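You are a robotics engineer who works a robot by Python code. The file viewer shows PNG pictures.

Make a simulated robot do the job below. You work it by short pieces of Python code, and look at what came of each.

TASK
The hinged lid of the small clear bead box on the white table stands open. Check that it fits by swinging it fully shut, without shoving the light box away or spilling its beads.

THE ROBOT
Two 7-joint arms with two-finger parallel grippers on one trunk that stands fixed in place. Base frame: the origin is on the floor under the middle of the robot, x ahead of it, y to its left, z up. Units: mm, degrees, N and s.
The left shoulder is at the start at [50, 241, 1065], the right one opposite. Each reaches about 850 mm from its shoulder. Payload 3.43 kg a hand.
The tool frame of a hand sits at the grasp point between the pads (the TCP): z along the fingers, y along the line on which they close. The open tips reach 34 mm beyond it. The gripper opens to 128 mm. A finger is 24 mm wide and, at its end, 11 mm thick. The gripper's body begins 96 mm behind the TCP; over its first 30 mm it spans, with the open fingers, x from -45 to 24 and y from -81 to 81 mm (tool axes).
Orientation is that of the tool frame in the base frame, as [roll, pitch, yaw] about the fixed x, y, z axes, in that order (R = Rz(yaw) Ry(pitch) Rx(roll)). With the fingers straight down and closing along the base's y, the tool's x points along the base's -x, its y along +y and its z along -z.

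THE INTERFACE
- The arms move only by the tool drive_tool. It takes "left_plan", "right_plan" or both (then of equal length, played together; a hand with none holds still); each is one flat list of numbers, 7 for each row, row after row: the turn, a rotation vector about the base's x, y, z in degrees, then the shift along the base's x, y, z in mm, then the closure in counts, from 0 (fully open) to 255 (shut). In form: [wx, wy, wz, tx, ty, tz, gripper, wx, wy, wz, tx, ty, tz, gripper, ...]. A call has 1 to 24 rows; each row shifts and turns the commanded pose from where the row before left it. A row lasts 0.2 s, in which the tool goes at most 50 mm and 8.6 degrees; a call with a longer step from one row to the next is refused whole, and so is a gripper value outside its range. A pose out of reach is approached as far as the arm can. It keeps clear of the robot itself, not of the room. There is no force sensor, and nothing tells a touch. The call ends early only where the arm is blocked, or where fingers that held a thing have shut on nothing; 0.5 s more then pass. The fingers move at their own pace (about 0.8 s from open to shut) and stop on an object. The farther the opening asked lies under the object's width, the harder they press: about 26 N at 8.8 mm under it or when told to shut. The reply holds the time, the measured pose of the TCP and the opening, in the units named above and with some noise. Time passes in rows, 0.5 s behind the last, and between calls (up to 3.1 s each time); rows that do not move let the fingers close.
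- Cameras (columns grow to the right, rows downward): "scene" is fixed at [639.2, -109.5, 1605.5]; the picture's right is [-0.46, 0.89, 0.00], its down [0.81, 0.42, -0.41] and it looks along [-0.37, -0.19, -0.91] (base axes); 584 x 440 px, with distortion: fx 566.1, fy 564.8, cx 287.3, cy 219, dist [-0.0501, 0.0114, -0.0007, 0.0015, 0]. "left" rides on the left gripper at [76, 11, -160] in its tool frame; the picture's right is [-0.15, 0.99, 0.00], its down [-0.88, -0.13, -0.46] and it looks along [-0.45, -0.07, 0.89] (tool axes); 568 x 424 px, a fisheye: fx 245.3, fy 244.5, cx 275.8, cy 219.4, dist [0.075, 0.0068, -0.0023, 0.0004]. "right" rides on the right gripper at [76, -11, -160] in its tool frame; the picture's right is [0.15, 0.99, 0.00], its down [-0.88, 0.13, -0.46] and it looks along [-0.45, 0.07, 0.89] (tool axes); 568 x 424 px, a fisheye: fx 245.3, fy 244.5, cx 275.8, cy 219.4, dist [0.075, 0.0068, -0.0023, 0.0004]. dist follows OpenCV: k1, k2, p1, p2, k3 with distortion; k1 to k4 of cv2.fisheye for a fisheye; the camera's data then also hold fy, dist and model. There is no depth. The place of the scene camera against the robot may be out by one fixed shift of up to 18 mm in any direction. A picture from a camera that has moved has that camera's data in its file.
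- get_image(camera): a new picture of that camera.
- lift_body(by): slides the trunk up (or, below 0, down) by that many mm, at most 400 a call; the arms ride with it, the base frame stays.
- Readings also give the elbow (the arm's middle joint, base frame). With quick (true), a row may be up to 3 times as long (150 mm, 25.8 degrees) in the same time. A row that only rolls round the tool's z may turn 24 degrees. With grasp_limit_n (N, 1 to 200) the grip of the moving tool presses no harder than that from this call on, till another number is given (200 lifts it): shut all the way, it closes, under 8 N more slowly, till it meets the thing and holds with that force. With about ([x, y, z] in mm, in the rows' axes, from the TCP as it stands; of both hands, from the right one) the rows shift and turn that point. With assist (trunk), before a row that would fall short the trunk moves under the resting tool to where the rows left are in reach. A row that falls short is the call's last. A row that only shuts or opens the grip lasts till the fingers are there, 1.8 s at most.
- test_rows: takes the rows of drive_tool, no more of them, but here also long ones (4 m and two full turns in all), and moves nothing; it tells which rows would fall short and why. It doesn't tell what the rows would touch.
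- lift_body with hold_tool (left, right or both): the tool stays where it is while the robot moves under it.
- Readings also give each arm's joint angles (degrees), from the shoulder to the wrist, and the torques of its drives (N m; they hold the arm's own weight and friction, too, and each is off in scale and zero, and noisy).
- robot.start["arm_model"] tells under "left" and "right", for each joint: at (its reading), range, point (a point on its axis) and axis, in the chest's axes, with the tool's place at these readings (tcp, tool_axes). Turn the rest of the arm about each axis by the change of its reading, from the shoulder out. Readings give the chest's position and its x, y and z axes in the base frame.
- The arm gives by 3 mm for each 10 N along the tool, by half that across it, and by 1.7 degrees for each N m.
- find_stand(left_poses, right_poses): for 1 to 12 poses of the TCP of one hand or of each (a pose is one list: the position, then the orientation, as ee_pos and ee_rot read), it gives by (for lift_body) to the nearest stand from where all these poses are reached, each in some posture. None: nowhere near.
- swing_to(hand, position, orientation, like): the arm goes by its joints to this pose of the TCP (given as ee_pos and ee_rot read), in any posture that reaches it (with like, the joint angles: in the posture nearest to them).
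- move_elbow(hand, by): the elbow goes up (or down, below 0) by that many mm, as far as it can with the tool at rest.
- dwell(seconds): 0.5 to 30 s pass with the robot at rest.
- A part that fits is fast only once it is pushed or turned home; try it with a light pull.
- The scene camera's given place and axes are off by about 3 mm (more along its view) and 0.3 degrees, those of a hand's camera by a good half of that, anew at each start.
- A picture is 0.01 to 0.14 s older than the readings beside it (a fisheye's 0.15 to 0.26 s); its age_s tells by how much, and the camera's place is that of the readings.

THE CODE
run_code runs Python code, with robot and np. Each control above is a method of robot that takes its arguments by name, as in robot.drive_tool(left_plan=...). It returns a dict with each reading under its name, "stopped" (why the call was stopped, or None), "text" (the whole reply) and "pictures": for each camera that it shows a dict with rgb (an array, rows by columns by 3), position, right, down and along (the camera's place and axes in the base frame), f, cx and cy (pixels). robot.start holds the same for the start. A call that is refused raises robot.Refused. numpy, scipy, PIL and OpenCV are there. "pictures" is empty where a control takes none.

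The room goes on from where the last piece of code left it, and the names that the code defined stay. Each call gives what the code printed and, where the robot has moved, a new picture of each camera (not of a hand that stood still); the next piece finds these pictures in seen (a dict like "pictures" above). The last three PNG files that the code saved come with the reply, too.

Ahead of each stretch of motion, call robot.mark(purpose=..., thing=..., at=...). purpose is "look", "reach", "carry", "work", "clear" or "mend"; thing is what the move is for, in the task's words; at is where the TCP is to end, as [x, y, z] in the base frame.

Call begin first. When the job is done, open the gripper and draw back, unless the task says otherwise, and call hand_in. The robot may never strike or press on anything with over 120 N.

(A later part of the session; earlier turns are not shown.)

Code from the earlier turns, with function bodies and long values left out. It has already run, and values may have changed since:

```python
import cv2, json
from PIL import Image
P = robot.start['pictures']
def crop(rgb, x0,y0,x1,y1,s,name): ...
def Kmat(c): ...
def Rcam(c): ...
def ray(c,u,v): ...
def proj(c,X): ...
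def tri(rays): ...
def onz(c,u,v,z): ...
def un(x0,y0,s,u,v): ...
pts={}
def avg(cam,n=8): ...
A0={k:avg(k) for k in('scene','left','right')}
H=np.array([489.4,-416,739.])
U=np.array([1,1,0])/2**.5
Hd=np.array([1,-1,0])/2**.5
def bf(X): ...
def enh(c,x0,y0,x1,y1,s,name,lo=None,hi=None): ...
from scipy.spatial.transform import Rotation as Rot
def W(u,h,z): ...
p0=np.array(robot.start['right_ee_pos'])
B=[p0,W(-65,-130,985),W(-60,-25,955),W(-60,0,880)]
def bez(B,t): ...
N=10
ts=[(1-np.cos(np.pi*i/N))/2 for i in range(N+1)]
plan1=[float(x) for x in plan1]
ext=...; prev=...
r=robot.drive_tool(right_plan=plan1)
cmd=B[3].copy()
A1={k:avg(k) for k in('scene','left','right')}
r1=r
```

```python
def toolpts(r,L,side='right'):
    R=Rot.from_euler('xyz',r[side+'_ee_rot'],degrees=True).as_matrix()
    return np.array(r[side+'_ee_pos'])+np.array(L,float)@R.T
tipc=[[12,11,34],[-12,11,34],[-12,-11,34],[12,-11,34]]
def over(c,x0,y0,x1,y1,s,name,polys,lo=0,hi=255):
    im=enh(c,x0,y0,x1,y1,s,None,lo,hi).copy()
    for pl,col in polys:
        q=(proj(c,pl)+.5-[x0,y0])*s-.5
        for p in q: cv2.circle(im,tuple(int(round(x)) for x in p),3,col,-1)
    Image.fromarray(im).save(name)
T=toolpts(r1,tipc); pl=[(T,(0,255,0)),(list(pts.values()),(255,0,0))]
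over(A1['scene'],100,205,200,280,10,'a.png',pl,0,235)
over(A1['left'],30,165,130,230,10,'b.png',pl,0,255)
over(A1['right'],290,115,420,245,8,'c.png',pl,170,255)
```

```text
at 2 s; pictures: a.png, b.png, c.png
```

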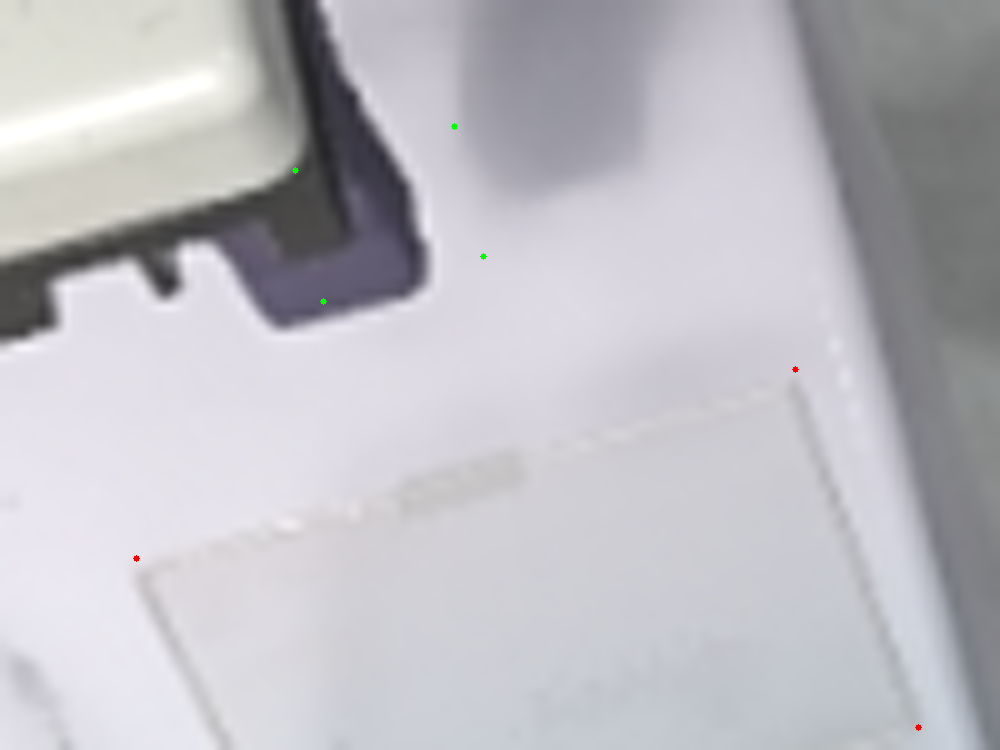

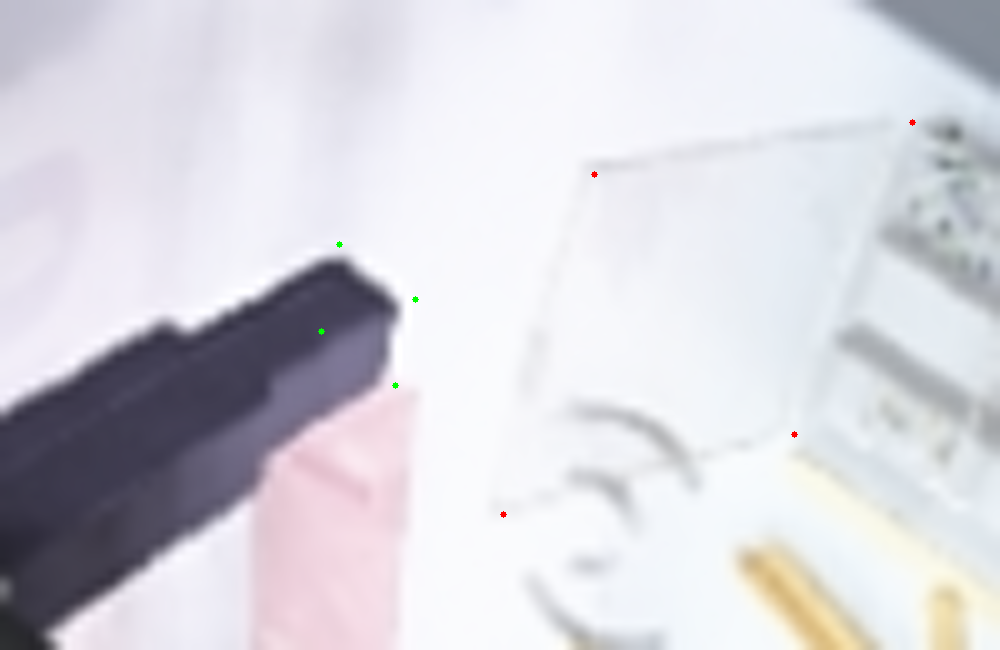

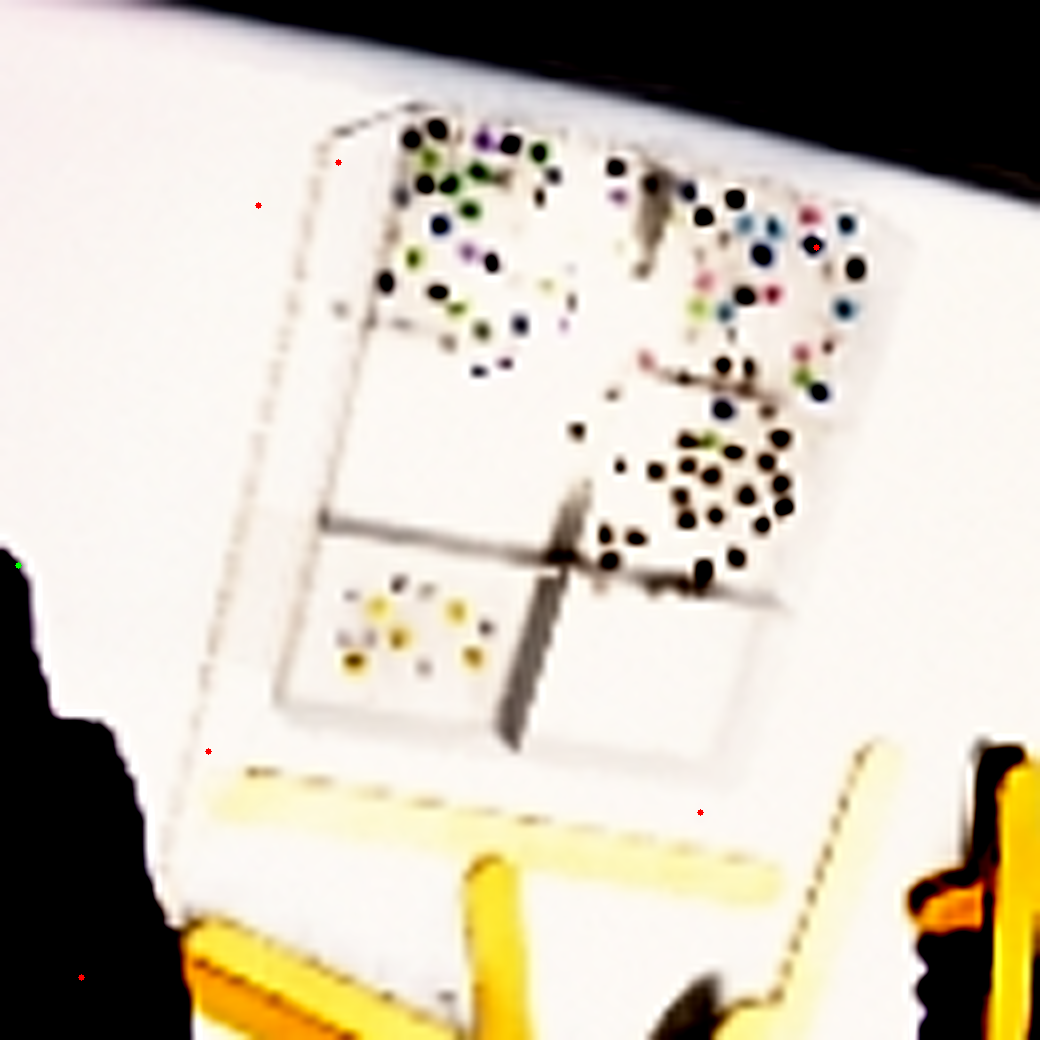

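```python
from scipy.optimize import least_squares
sc=lambda u,v:('s',un(100,230,8,u,v)); rc=lambda u,v:('r1',un(290,115,8,u,v)); lc=lambda u,v:('l',un(70,160,10,u,v))
OBS={'tipF':[sc(110,260),lc(93,560)],'tipN':[sc(637,103),lc(184,216),rc(325,138)],
'hF':[sc(248,527),lc(385,482)],'hN':[sc(738,390),lc(503,172),rc(420,103)],
'y1':[sc(320,615),rc(354,661)],'y2':[sc(362,706),rc(473,657),lc(545,503)],'y3':[sc(393,670),rc(457,610)],'y4':[sc(355,636),rc(399,638)],
'b1':[sc(621,479),rc(386,282)],'g1':[sc(649,486),rc(413,258)],'b2':[sc(679,493),rc(440,225)],'b3':[sc(629,517),rc(438,291)],'b4':[sc(670,543),rc(491,262)],
'b5':[sc(737,742),rc(745,295)],'b6':[sc(774,737),rc(762,254)],'b7':[sc(802,816),rc(856,268)],'b8':[sc(829,789),rc(847,223)],'b10':[sc(645,781),rc(722,409)],
'b11':[sc(569,872),rc(784,507)],'b12':[sc(534,868),rc(762,524)],'b13':[sc(559,827),rc(715,515)],
'cross':[sc(465,698),rc(570,560)],'s1':[sc(170,563),rc(205,797),lc(390,508)],'s2':[sc(197,828),rc(492,855),lc(547,635)],
'pink':[('s',un(0,0,3,224,742)),('r1',un(180,110,5,246,640)),('l',un(30,165,10,417,390))],
}
CAM={'s':A1['scene'],'l':A1['left'],'r1':A1['right'],'r0':A0['right']}
FIX=[('s',un(100,205,10,354,310),toolpts(r1,[0,10.5,33.5])),('l',un(30,165,10,360,319.5),toolpts(r1,[0,0,33.5]))]
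def adj(c,p):
    c=dict(c); R=Rcam(c); c['position']=np.array(c['position'])+R.T@p[:3]
    R=Rot.from_rotvec(np.radians(p[3:6])).as_matrix()@R; c['right'],c['down'],c['along']=R; return c
def cams(x): return {k:adj(c,x[{'s':0,'l':6,'r':12}[k[0]]:][:6]) for k,c in CAM.items()}
def solve():
    names=list(OBS)
    X0=np.array([tri([ray(CAM[c],*p) for c,p in OBS[n]])[0] for n in names])
    def res(x):
        C=cams(x); X=x[18:].reshape(-1,3); e=[x[:18]/np.array([9,9,10,.3,.3,.3]+[2,2,2.5,.2,.2,.2]*2)]
        for n,p in zip(names,X):
            for c,q in OBS[n]: e.append((proj(C[c],p)[0]-q)/(0.3 if n[0] in 'ybg' else .6))
        for c,q,p in FIX: e.append((proj(C[c],p)[0]-q)/.6)
        return np.concatenate(e)
    s=least_squares(res,np.r_[np.zeros(18),X0.ravel()],loss='soft_l1')
    sd=np.sqrt(np.diag(np.linalg.inv(s.jac.T@s.jac)))[18:].reshape(-1,3)
    C=cams(s.x); X=dict(zip(names,s.x[18:].reshape(-1,3)))
    print(np.round(s.x[:18],2).tolist(),s.cost)
    for n,d in zip(names,sd): print(n,bf(X[n]),d,[np.linalg.norm(proj(C[c],X[n])[0]-q).round(1).item() for c,q in OBS[n]])
    return s.x[:18],C,X
xc,C,X=solve()
pl=[(list(X.values()),(255,0,0))]
over(C['r0'],240,220,320,280,12,'a.png',pl,150,255)
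over(C['l'],95,165,165,235,12,'b.png',pl,130,255)
enh(A1['right'],290,115,420,245,8,'c.png',232,256);
```

```text
[6.45, -3.71, 0.51, -0.12, -0.04, 0.11, 0.22, -0.2, 0.28, -0.01, -0.02, -0.03, -0.98, 0.57, 0.65, 0.03, 0.03, -0.05] 25.480233390615467
tipF [-25.9  39.6 830.5] [1.1 2.2 3.4] [0.2, 0.3]
tipN [-25.6 -59.8 834.2] [0.9 1.3 2.4] [0.3, 0.1, 0.1]
hF [  2.8  39.5 751.9] [1.2 2.3 4.1] [0.1, 0.1]
hN [  5.1 -60.6 755.8] [1.  1.4 2.9] [0.5, 0.1, 0.4]
y1 [ 20.   31.4 739.1] [1.  1.5 2.9] [0.1, 0.1]
y2 [ 40.4  27.4 738.7] [1.  1.4 2.7] [0.0, 0.0, 0.1]
y3 [ 35.2  19.7 739.1] [1.  1.4 2.8] [0.1, 0.1]
y4 [ 26.4  25.7 739.8] [1.  1.4 2.8] [0.0, 0.0]
b1 [ 10.3 -31.9 739.6] [0.9 1.3 2.9] [0.0, 0.0]
g1 [ 13.5 -36.7 740.2] [0.9 1.3 2.9] [0.2, 0.1]
b2 [ 16.6 -42.4 739.9] [0.9 1.3 2.9] [0.0, 0.0]
b3 [ 18.6 -32.  740.1] [0.9 1.3 2.9] [0.2, 0.1]
b4 [ 26.1 -38.2 739.7] [0.9 1.3 2.9] [0.0, 0.0]
b5 [ 69.3 -41.5 739.8] [1.  1.3 2.8] [0.1, 0.1]
b6 [ 70.4 -48.6 739.6] [1.  1.3 2.9] [0.1, 0.1]
b7 [ 87.2 -50.  739.8] [1.1 1.3 2.9] [0.2, 0.2]
b8 [ 83.6 -56.5 739.6] [1.1 1.3 2.9] [0.0, 0.0]
b10 [ 71.3 -22.4 738.9] [1.1 1.3 2.8] [0.2, 0.1]
b11 [ 86.1  -8.  741.6] [1.2 1.5 2.9] [2.1, 0.5]
b12 [ 83.8  -4.1 740.3] [1.3 1.5 2.9] [3.9, 0.5]
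b13 [ 75.3  -4.5 739.2] [1.1 1.3 2.8] [0.1, 0.0]
cross [ 48.2   5.4 748.9] [1.2 1.5 3.2] [0.4, 0.3]
s1 [  0.5  58.9 738.3] [1.3 1.8 3.3] [0.4, 0.8, 0.5]
s2 [ 54.4  63.4 738.4] [1.4 1.6 3.1] [0.3, 0.1, 0.2]
pink [-115.2  117.9  733.7] [1.2 2.9 3.9] [0.3, 0.3, 0.3]
at 2 s; pictures: a.png, b.png, c.png
```

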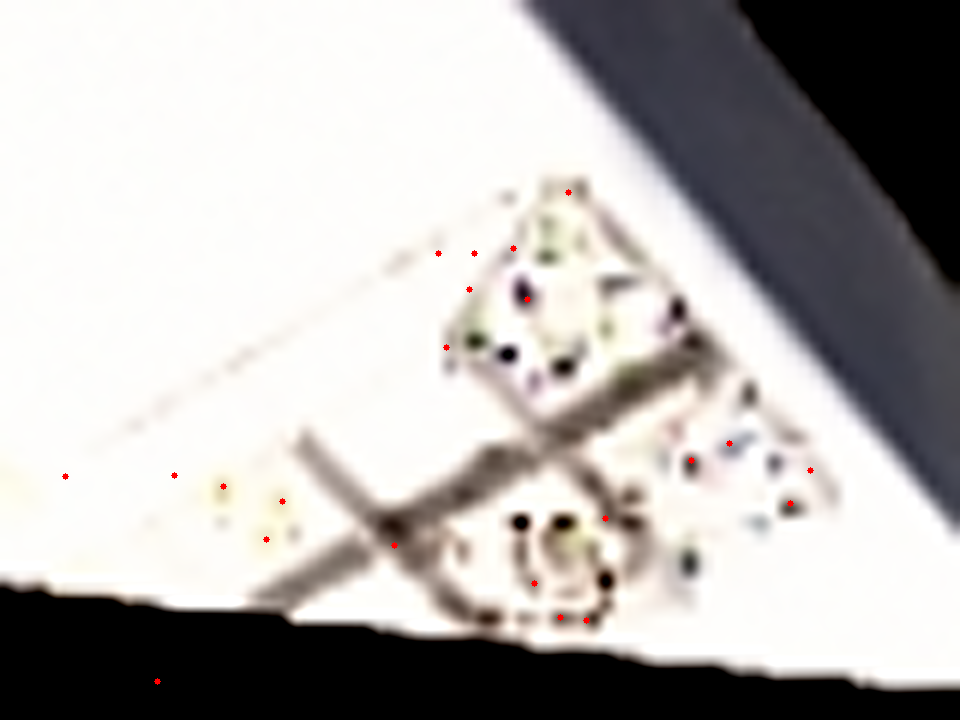

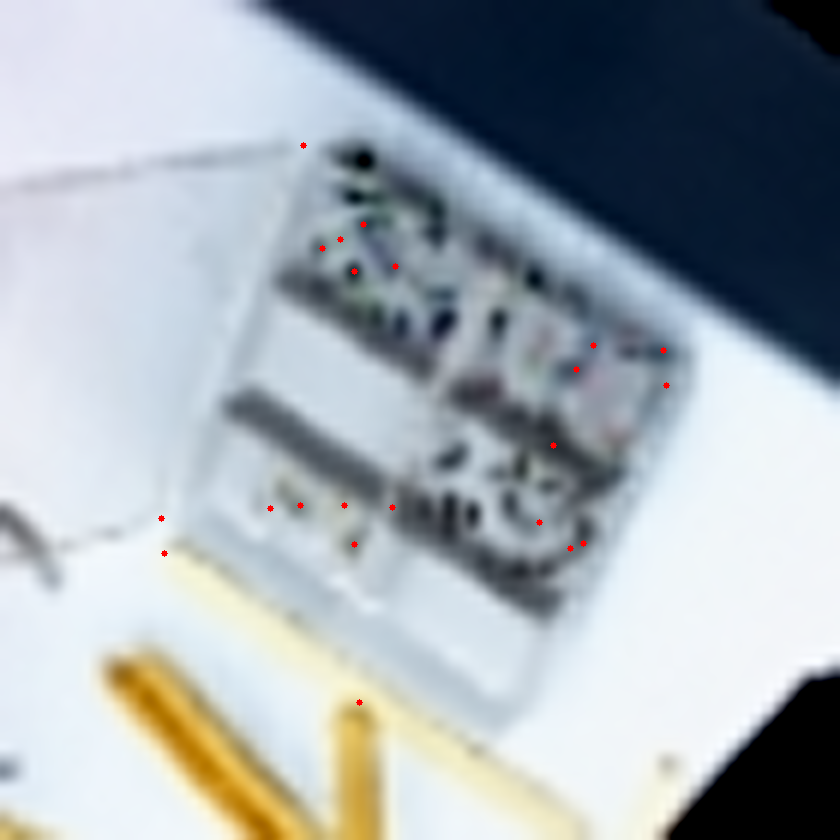

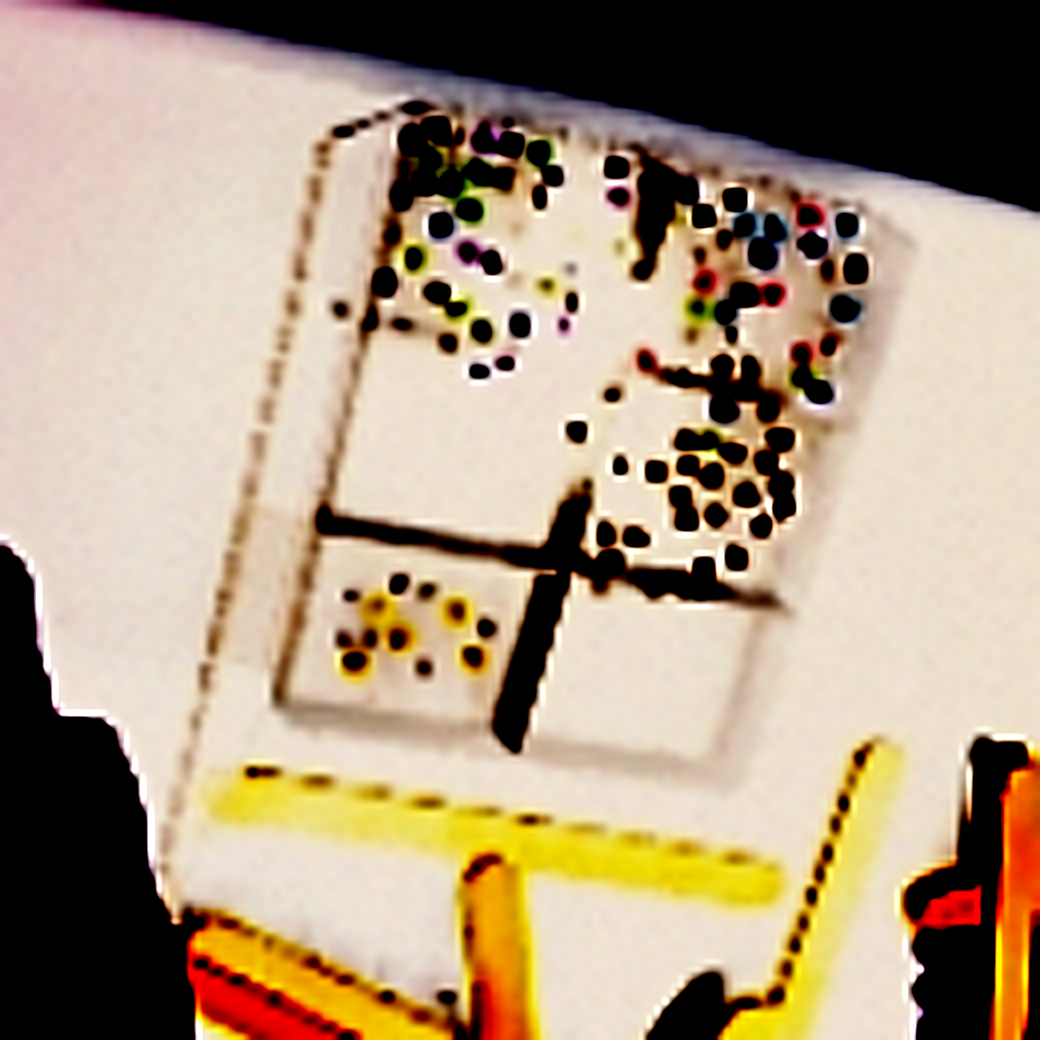

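```python
hu,hz,hc,rad=4.,753.,-10.,74.
def arc(th,r=rad): t=np.radians(th); return W(hu+r*np.cos(t)-11,hc,hz+r*np.sin(t)+34)
def go(way,g=255,**kw):
    global cur
    plan=[];p=cur
    for i,q in enumerate(way):
        plan+=[0.,0.,0.,*map(float,q-p),float(g if np.isscalar(g) else g[i])];p=q
    r=robot.drive_tool(right_plan=plan,**kw); cur=p
    print('stopped',r['stopped'],'cmd',bf(cur),'meas',bf(r['right_ee_pos']),r['right_ee_rot'],r['right_grip_width'],r['right_joint torques'],r['right_elbow'],r['chest position'])
    return r
cur=np.array(r1['right_ee_pos'])
way=[W(-60,-2.5,876),W(-58,-6,867),W(-54,-9,858),W(-47,-10,853.5)]+[arc(t) for t in (116,111,106,100,94,88,82,76,72,70)]
robot.mark(purpose="work",thing="hinged lid of the bead box",at=[float(x) for x in way[-1]])
r2=go(way)
A2={k:avg(k,6) for k in('scene','left','right')}
enh(A2['scene'],80,210,220,370,6,'a.png',40,235)
enh(A2['left'],50,150,170,240,8,'b.png',100,255)
enh(A2['right'],180,110,420,300,5,'c.png',130,255);
```

```text
stopped None cmd [ 18.3 -10.  856.5] meas [ 17.7  -9.4 856.1] [-179.8, 0.0, 135.1] 0.2 [12.07, 6.13, 4.4, -2.5, 0.1, -0.05, 0.08] [221.2, -452.4, 1207.9] [0.7, -1.3, 1065.3]
at 6 s; pictures: scene, right, a.png, b.png, c.png
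```

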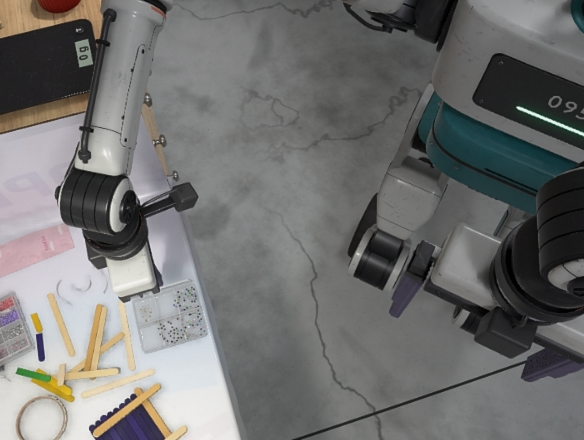

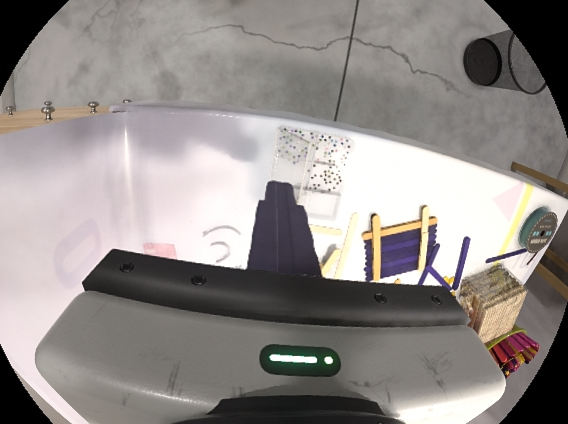

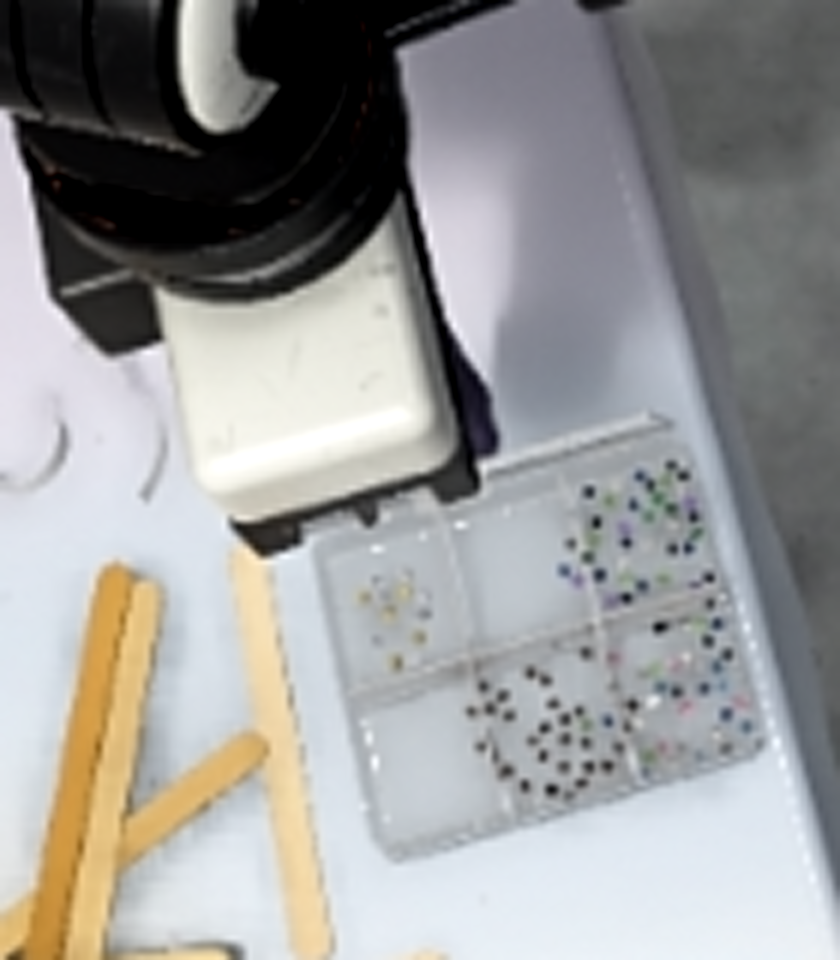

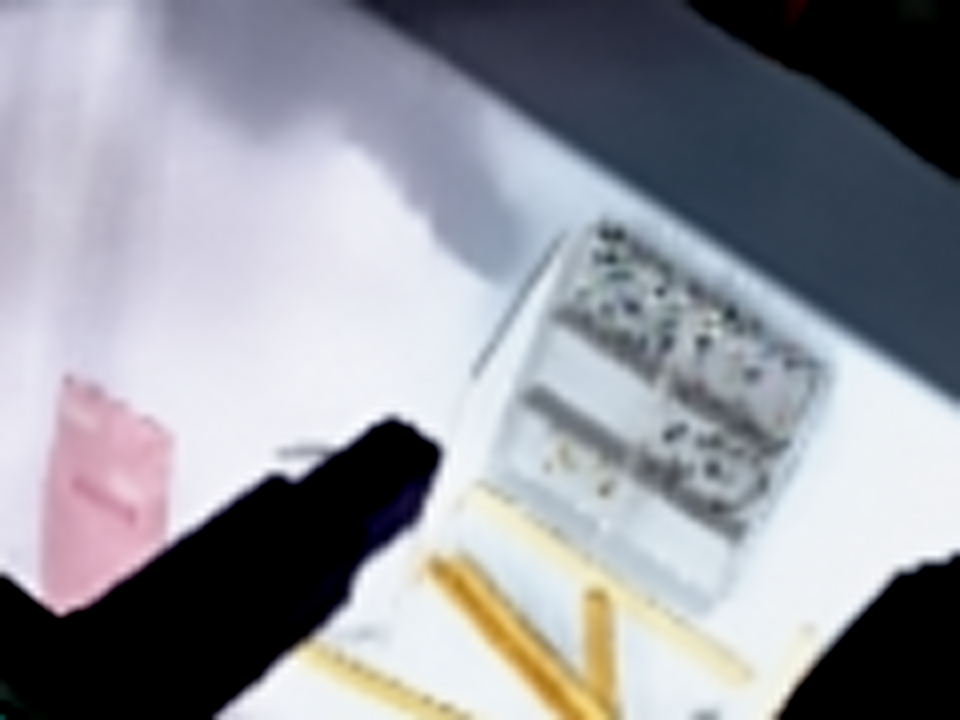

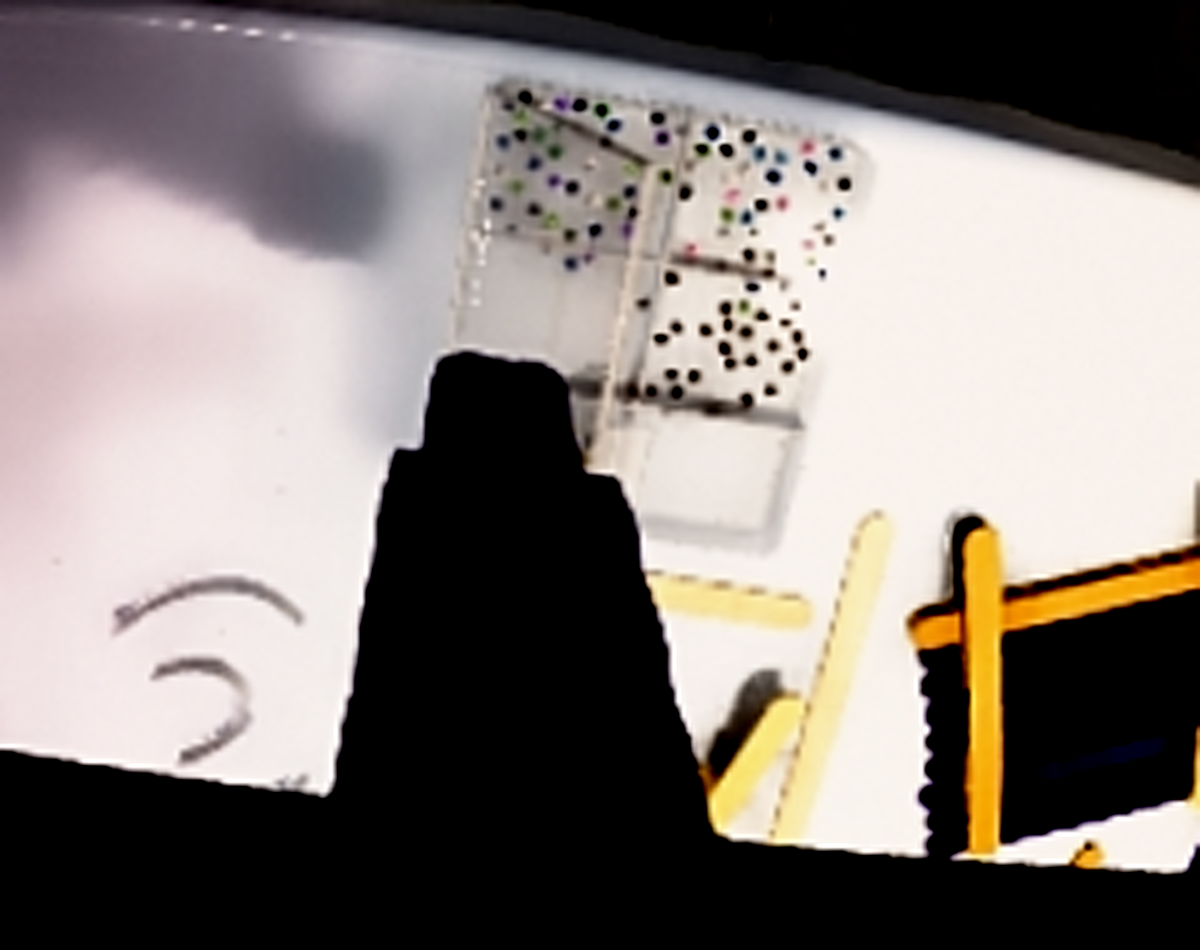

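```python
CAM['r2']=A2['right']
s2=lambda u,v:('s',un(80,210,6,u,v)); l2=lambda u,v:('l',un(50,150,8,u,v)); q2=lambda u,v:('r2',un(180,110,5,u,v))
for k in('b11','b12'): OBS.pop(k,None)
OBS['b5'].append(('r0',un(240,220,12,691,464))); OBS['b7'].append(('r0',un(240,220,12,790,507))); OBS['y4'].append(('r0',un(240,220,12,222,492)))
OBS.update({'tipN2':[s2(648,413),l2(472,378),q2(653,164)],'hN2':[s2(675,424),q2(492,88),l2(572,224)],
'b1_2':[s2(589,492),q2(496,204)],'b3_2':[s2(596,522),q2(534,209)],'b4_2':[s2(627,541),q2(572,187)],'b5_2':[s2(677,690),q2(762,205)],'b6_2':[s2(705,687),q2(773,177)],'b7_2':[s2(727,746),q2(844,184)],'b8_2':[s2(747,727),q2(835,153)]})
xc,C,X=solve()
```

```text
[8.44, -5.1, -7.65, -0.07, -0.09, 0.2, 1.05, -0.19, 0.05, -0.04, -0.06, -0.01, -1.37, 2.73, -0.46, -0.36, -0.11, 0.33] 14.306093085028548
tipF [-25.6  39.5 829.9] [1.1 2.1 3.1] [0.1, 0.1]
tipN [-25.5 -60.1 833.6] [0.9 1.3 2.2] [0.9, 0.3, 0.3]
hF [  3.6  39.1 751.3] [1.2 2.2 3.8] [0.1, 0.1]
hN [  5.4 -61.4 754.7] [1.  1.3 2.3] [0.2, 0.4, 0.4]
y1 [ 20.8  31.  737.8] [1.1 1.3 2.1] [0.1, 0.1]
y2 [ 41.2  26.9 737.6] [1.1 1.3 2. ] [0.1, 0.0, 0.2]
y3 [ 36.1  19.2 737.7] [1.1 1.3 2.1] [0.1, 0.1]
y4 [ 27.3  25.2 738.8] [1.1 1.2 2. ] [0.1, 0.1, 0.2]
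b1 [ 10.7 -32.7 738.1] [0.9 1.2 2.1] [0.1, 0.1]
g1 [ 13.9 -37.5 738.6] [0.9 1.2 2.1] [0.3, 0.2]
b2 [ 17.1 -43.3 738.3] [0.9 1.2 2.1] [0.1, 0.1]
b3 [ 19.2 -32.8 738.5] [1.  1.2 2.1] [0.1, 0.1]
b4 [ 26.7 -39.2 738.1] [1.  1.2 2.1] [0.1, 0.1]
b5 [ 70.3 -42.7 738.2] [1.1 1.2 1.9] [0.1, 0.1, 0.0]
b6 [ 71.4 -49.8 737.9] [1.1 1.2 2. ] [0.1, 0.1]
b7 [ 88.4 -51.3 738.1] [1.2 1.3 1.9] [0.2, 0.1, 0.0]
b8 [ 84.7 -57.9 737.9] [1.2 1.3 2. ] [0.0, 0.0]
b10 [ 72.4 -23.4 737.2] [1.2 1.2 2. ] [0.1, 0.1]
b13 [ 76.5  -5.4 737.6] [1.2 1.3 2. ] [0.0, 0.0]
cross [ 49.1   4.8 747.5] [1.3 1.4 2.6] [0.4, 0.3]
s1 [  1.2  58.8 737.4] [1.3 1.5 2.7] [0.4, 0.7, 0.4]
s2 [ 55.5  63.1 737.2] [1.4 1.5 2.6] [0.3, 0.1, 0.4]
pink [-114.8  118.2  733.3] [1.1 2.3 3.3] [0.3, 0.3, 0.3]
tipN2 [ 34.1 -61.1 838.1] [1.  1.3 2.6] [0.4, 0.5, 0.1]
hN2 [ 10.5 -61.1 757.6] [0.9 1.4 3.3] [0.5, 0.3, 0.5]
b1_2 [ 16.  -33.7 741.9] [0.8 1.3 3. ] [0.3, 0.2]
b3_2 [ 24.6 -33.8 741.6] [0.9 1.3 2.9] [0.4, 0.2]
b4_2 [ 32.2 -40.3 741.9] [0.9 1.2 2.8] [0.2, 0.1]
b5_2 [ 75.5 -43.8 742.2] [1.  1.2 2.5] [0.3, 0.2]
b6_2 [ 76.6 -50.7 741.8] [1.  1.2 2.5] [0.1, 0.0]
b7_2 [ 93.4 -52.3 741.6] [1.1 1.2 2.4] [0.0, 0.0]
b8_2 [ 89.9 -58.7 740.7] [1.1 1.2 2.5] [0.1, 0.1]
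at 6 s; pictures: none, as the robot has not moved
```

```python
hu,hz,hc,rad=9.5,755.,-10.,70.
ths=[71,66,59,52,45,38,31,24,18,13,9,6,4]
way=[arc(t,70-1.0*min(1,(i+1)/4)) for i,t in enumerate(ths)]
robot.mark(purpose="work",thing="hinged lid of the bead box",at=[float(x) for x in way[-1]])
r3=go(way)
A3={k:avg(k,6) for k in('scene','left','right')}
enh(A3['scene'],100,250,220,370,7,'a.png',40,235)
enh(A3['left'],80,160,170,240,10,'b.png',100,255)
enh(A3['right'],180,90,350,280,5,'c.png',100,255);
```

```text
stopped None cmd [ 67.3 -10.  793.8] meas [ 65.9  -9.2 793.8] [-179.9, 0.0, 135.1] 0.2 [13.85, 4.39, 4.05, -2.24, 0.03, -0.08, 0.13] [275.9, -427.2, 1170.3] [0.1, 0.6, 1065.9]
at 8 s; pictures: scene, right, a.png, b.png, c.png
```

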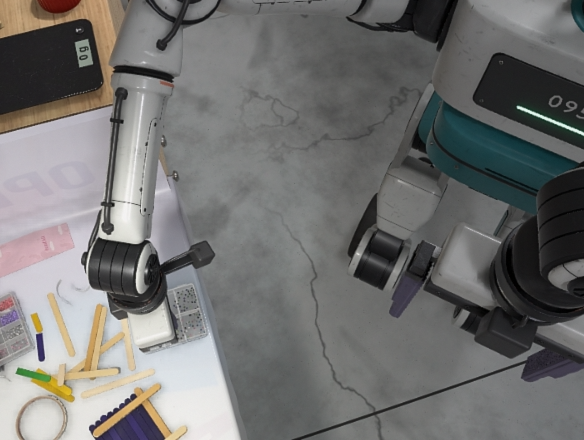

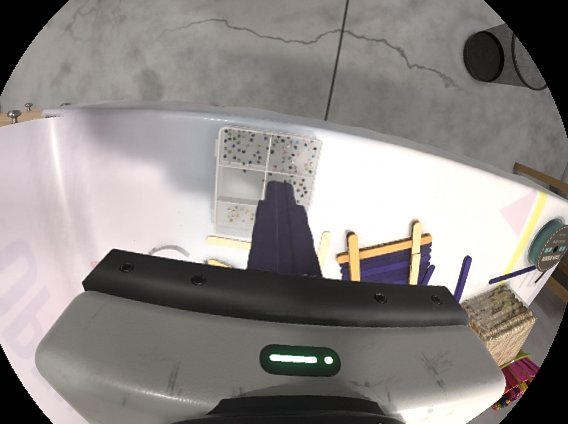

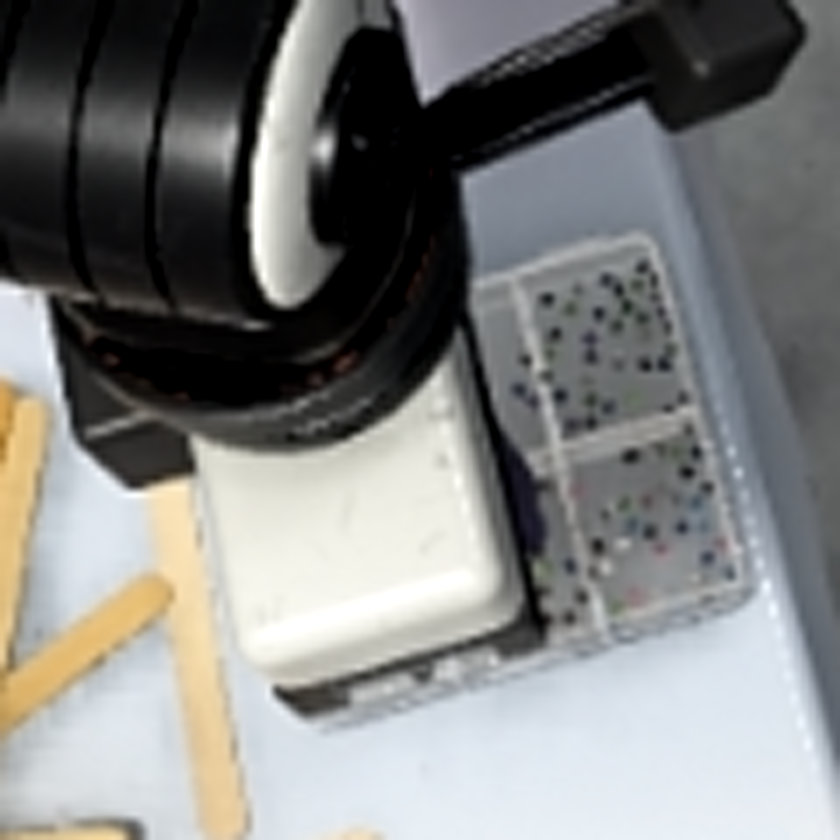

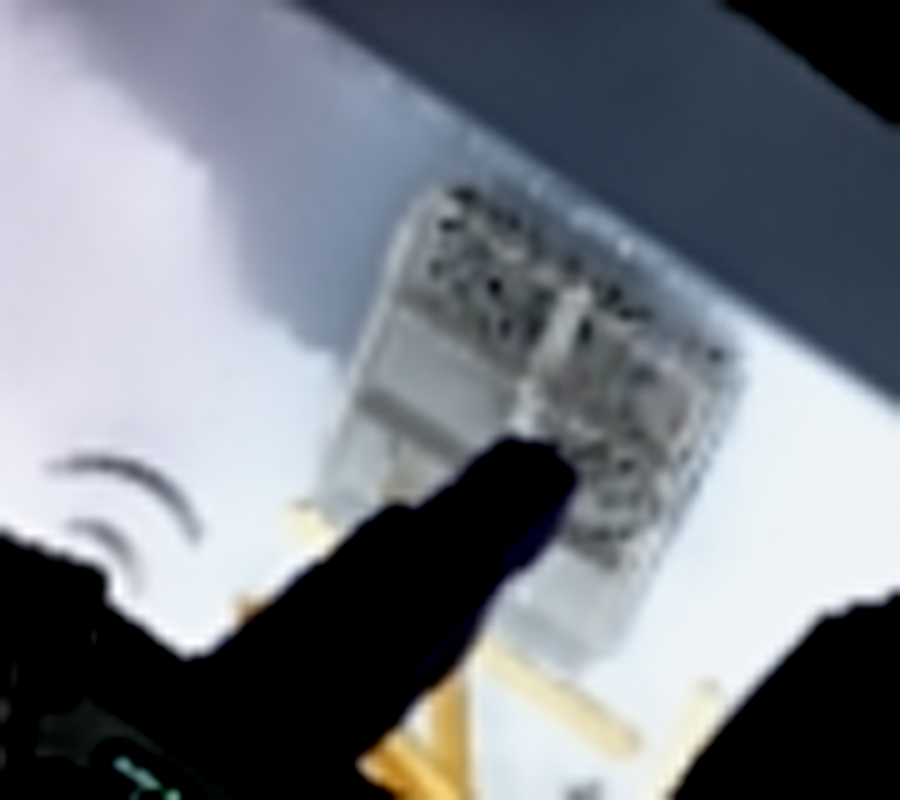

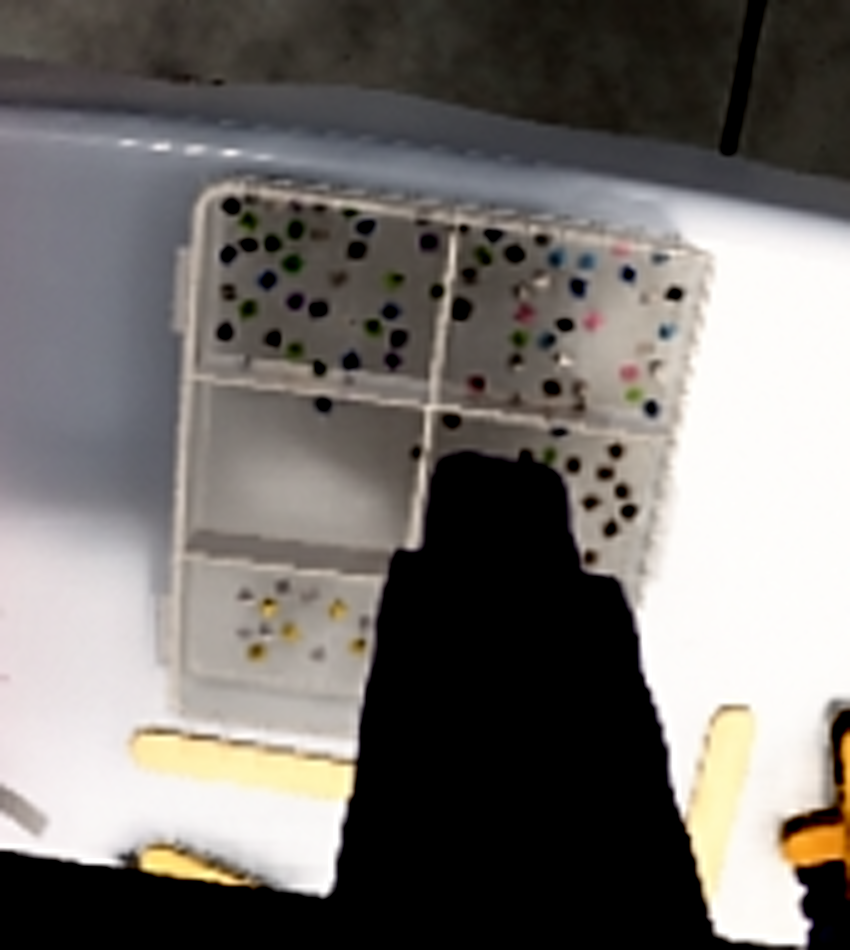

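```python
def rd(n=10):
    rs=[robot.get_image(camera='scene') for _ in range(n)]
    if 'right_ee_pos' not in rs[0]: print(rs[0]['text']); return None
    o={k:np.mean([r[k] for r in rs],0) for k in('right_ee_pos','right_joint torques','right_joint angles')}
    print(bf(o['right_ee_pos']).round(2).tolist(),o['right_joint torques'].round(2).tolist(),np.std([r['right_joint torques'] for r in rs],0).round(2).tolist()); return o
b3=rd()
CAM['r3']=A3['right']; CAM['l3']=A3['left']; C=cams(xc)
q3=lambda u,v:('r3',un(180,90,5,u,v)); s3=lambda u,v:('s',un(100,250,7,u,v))
for n,o in {'cross':[q3(431,409),s3(561,455)],'b1':[q3(225,331),s3(547,299)],'b5':[q3(566,324),s3(648,531)],'divN':[q3(455,221),s3(692,412)],'divB':[q3(187,374),s3(516,276)],'s1':[q3(128,745),sc(170,563)]}.items():
    Xp,e=tri([ray(C[c],*p) for c,p in o]); print(n,bf(Xp),np.round(e,1))
enh(A3['scene'],165,275,215,345,14,'a.png',60,220)
enh(A3['right'],208,115,333,215,9,'c.png',120,255);
```

```text
taken
cross [ 55.7 -27.5 751.2] [1.6 1.6]
b1 [ 17.  -32.9 742.3] [0.3 0.3]
b5 [ 76.2 -42.4 741.2] [0.2 0.2]
divN [ 54.4 -58.5 747.8] [0.5 0.5]
divB [ 14.1 -28.4 756.5] [0.8 0.8]
s1 [  1.6  57.8 739.5] [0.3 0.3]
at 8 s; pictures: a.png, c.png
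```

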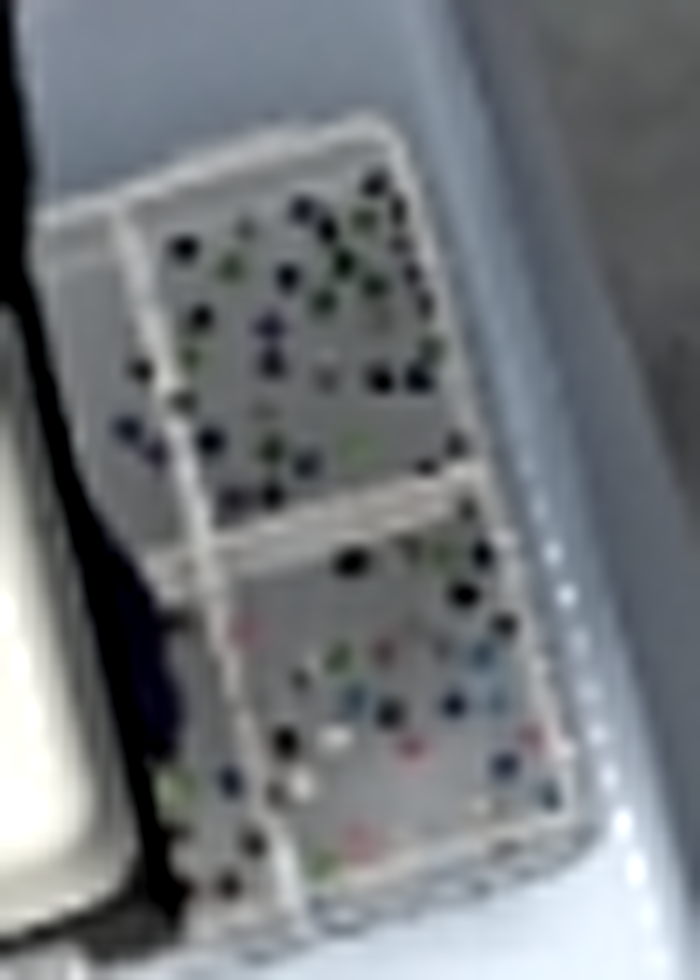

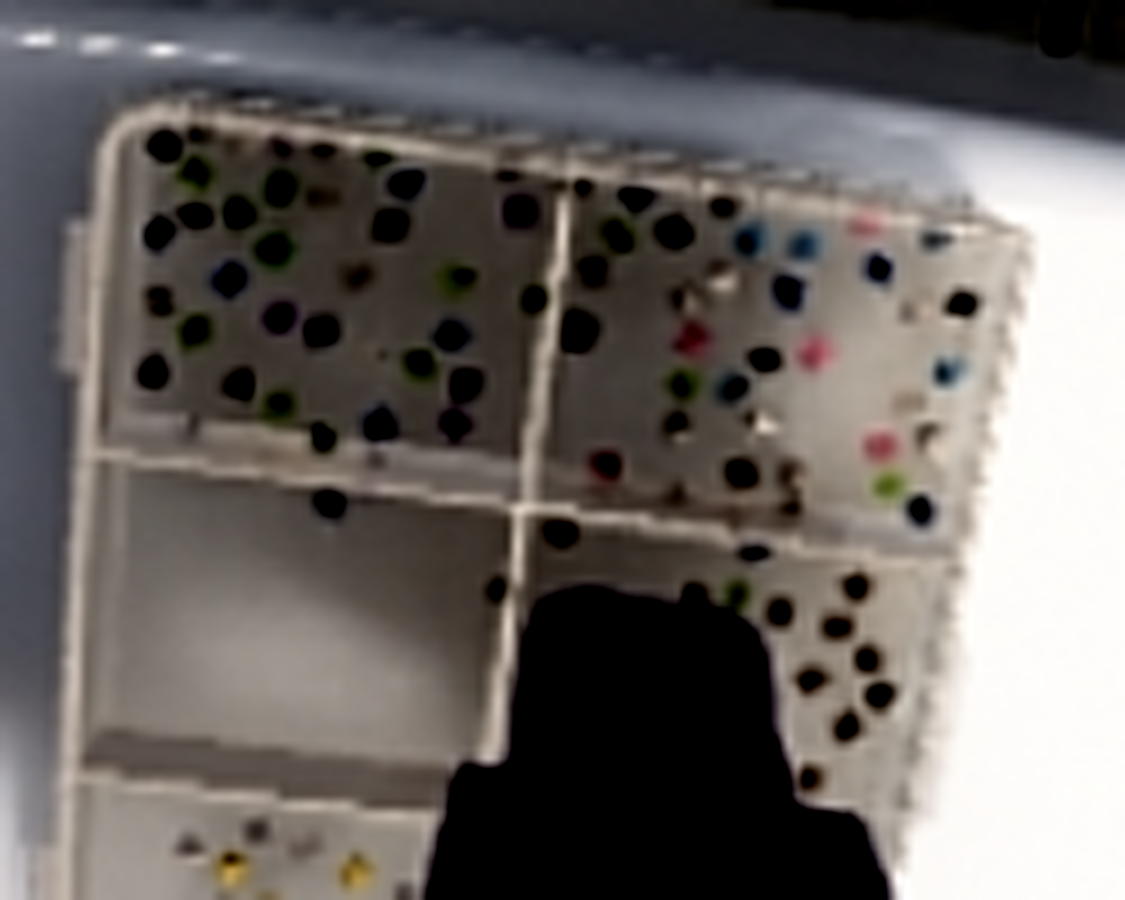

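```python
way=[cur+np.array([0,0,-d]) for d in (2,4,5.5)]
robot.mark(purpose="work",thing="hinged lid of the bead box",at=[float(x) for x in way[-1]])
r4=go(way)
print(r3['right_joint angles'],r4['right_joint angles'])
A4={k:avg(k,6) for k in('scene','left','right')}
enh(A4['scene'],165,275,215,345,14,'a.png',60,220)
enh(A4['left'],80,160,170,240,10,'b.png',100,255)
enh(A4['right'],208,115,333,215,9,'c.png',120,255);
```

```text
stopped None cmd [ 67.3 -10.  788.3] meas [ 66.3  -8.9 792. ] [-179.9, 0.1, 135.1] 0.2 [11.03, 4.02, 3.06, -1.24, 0.05, 0.45, 0.1] [275.3, -426.4, 1172.4] [0.5, -0.2, 1066.4]
[-60.6, 141.0, 30.6, 78.9, 124.6, -59.7, 63.1] [-61.1, 141.1, 30.7, 78.6, 124.5, -59.4, 63.0]
at 9 s; pictures: scene, a.png, b.png, c.png
```

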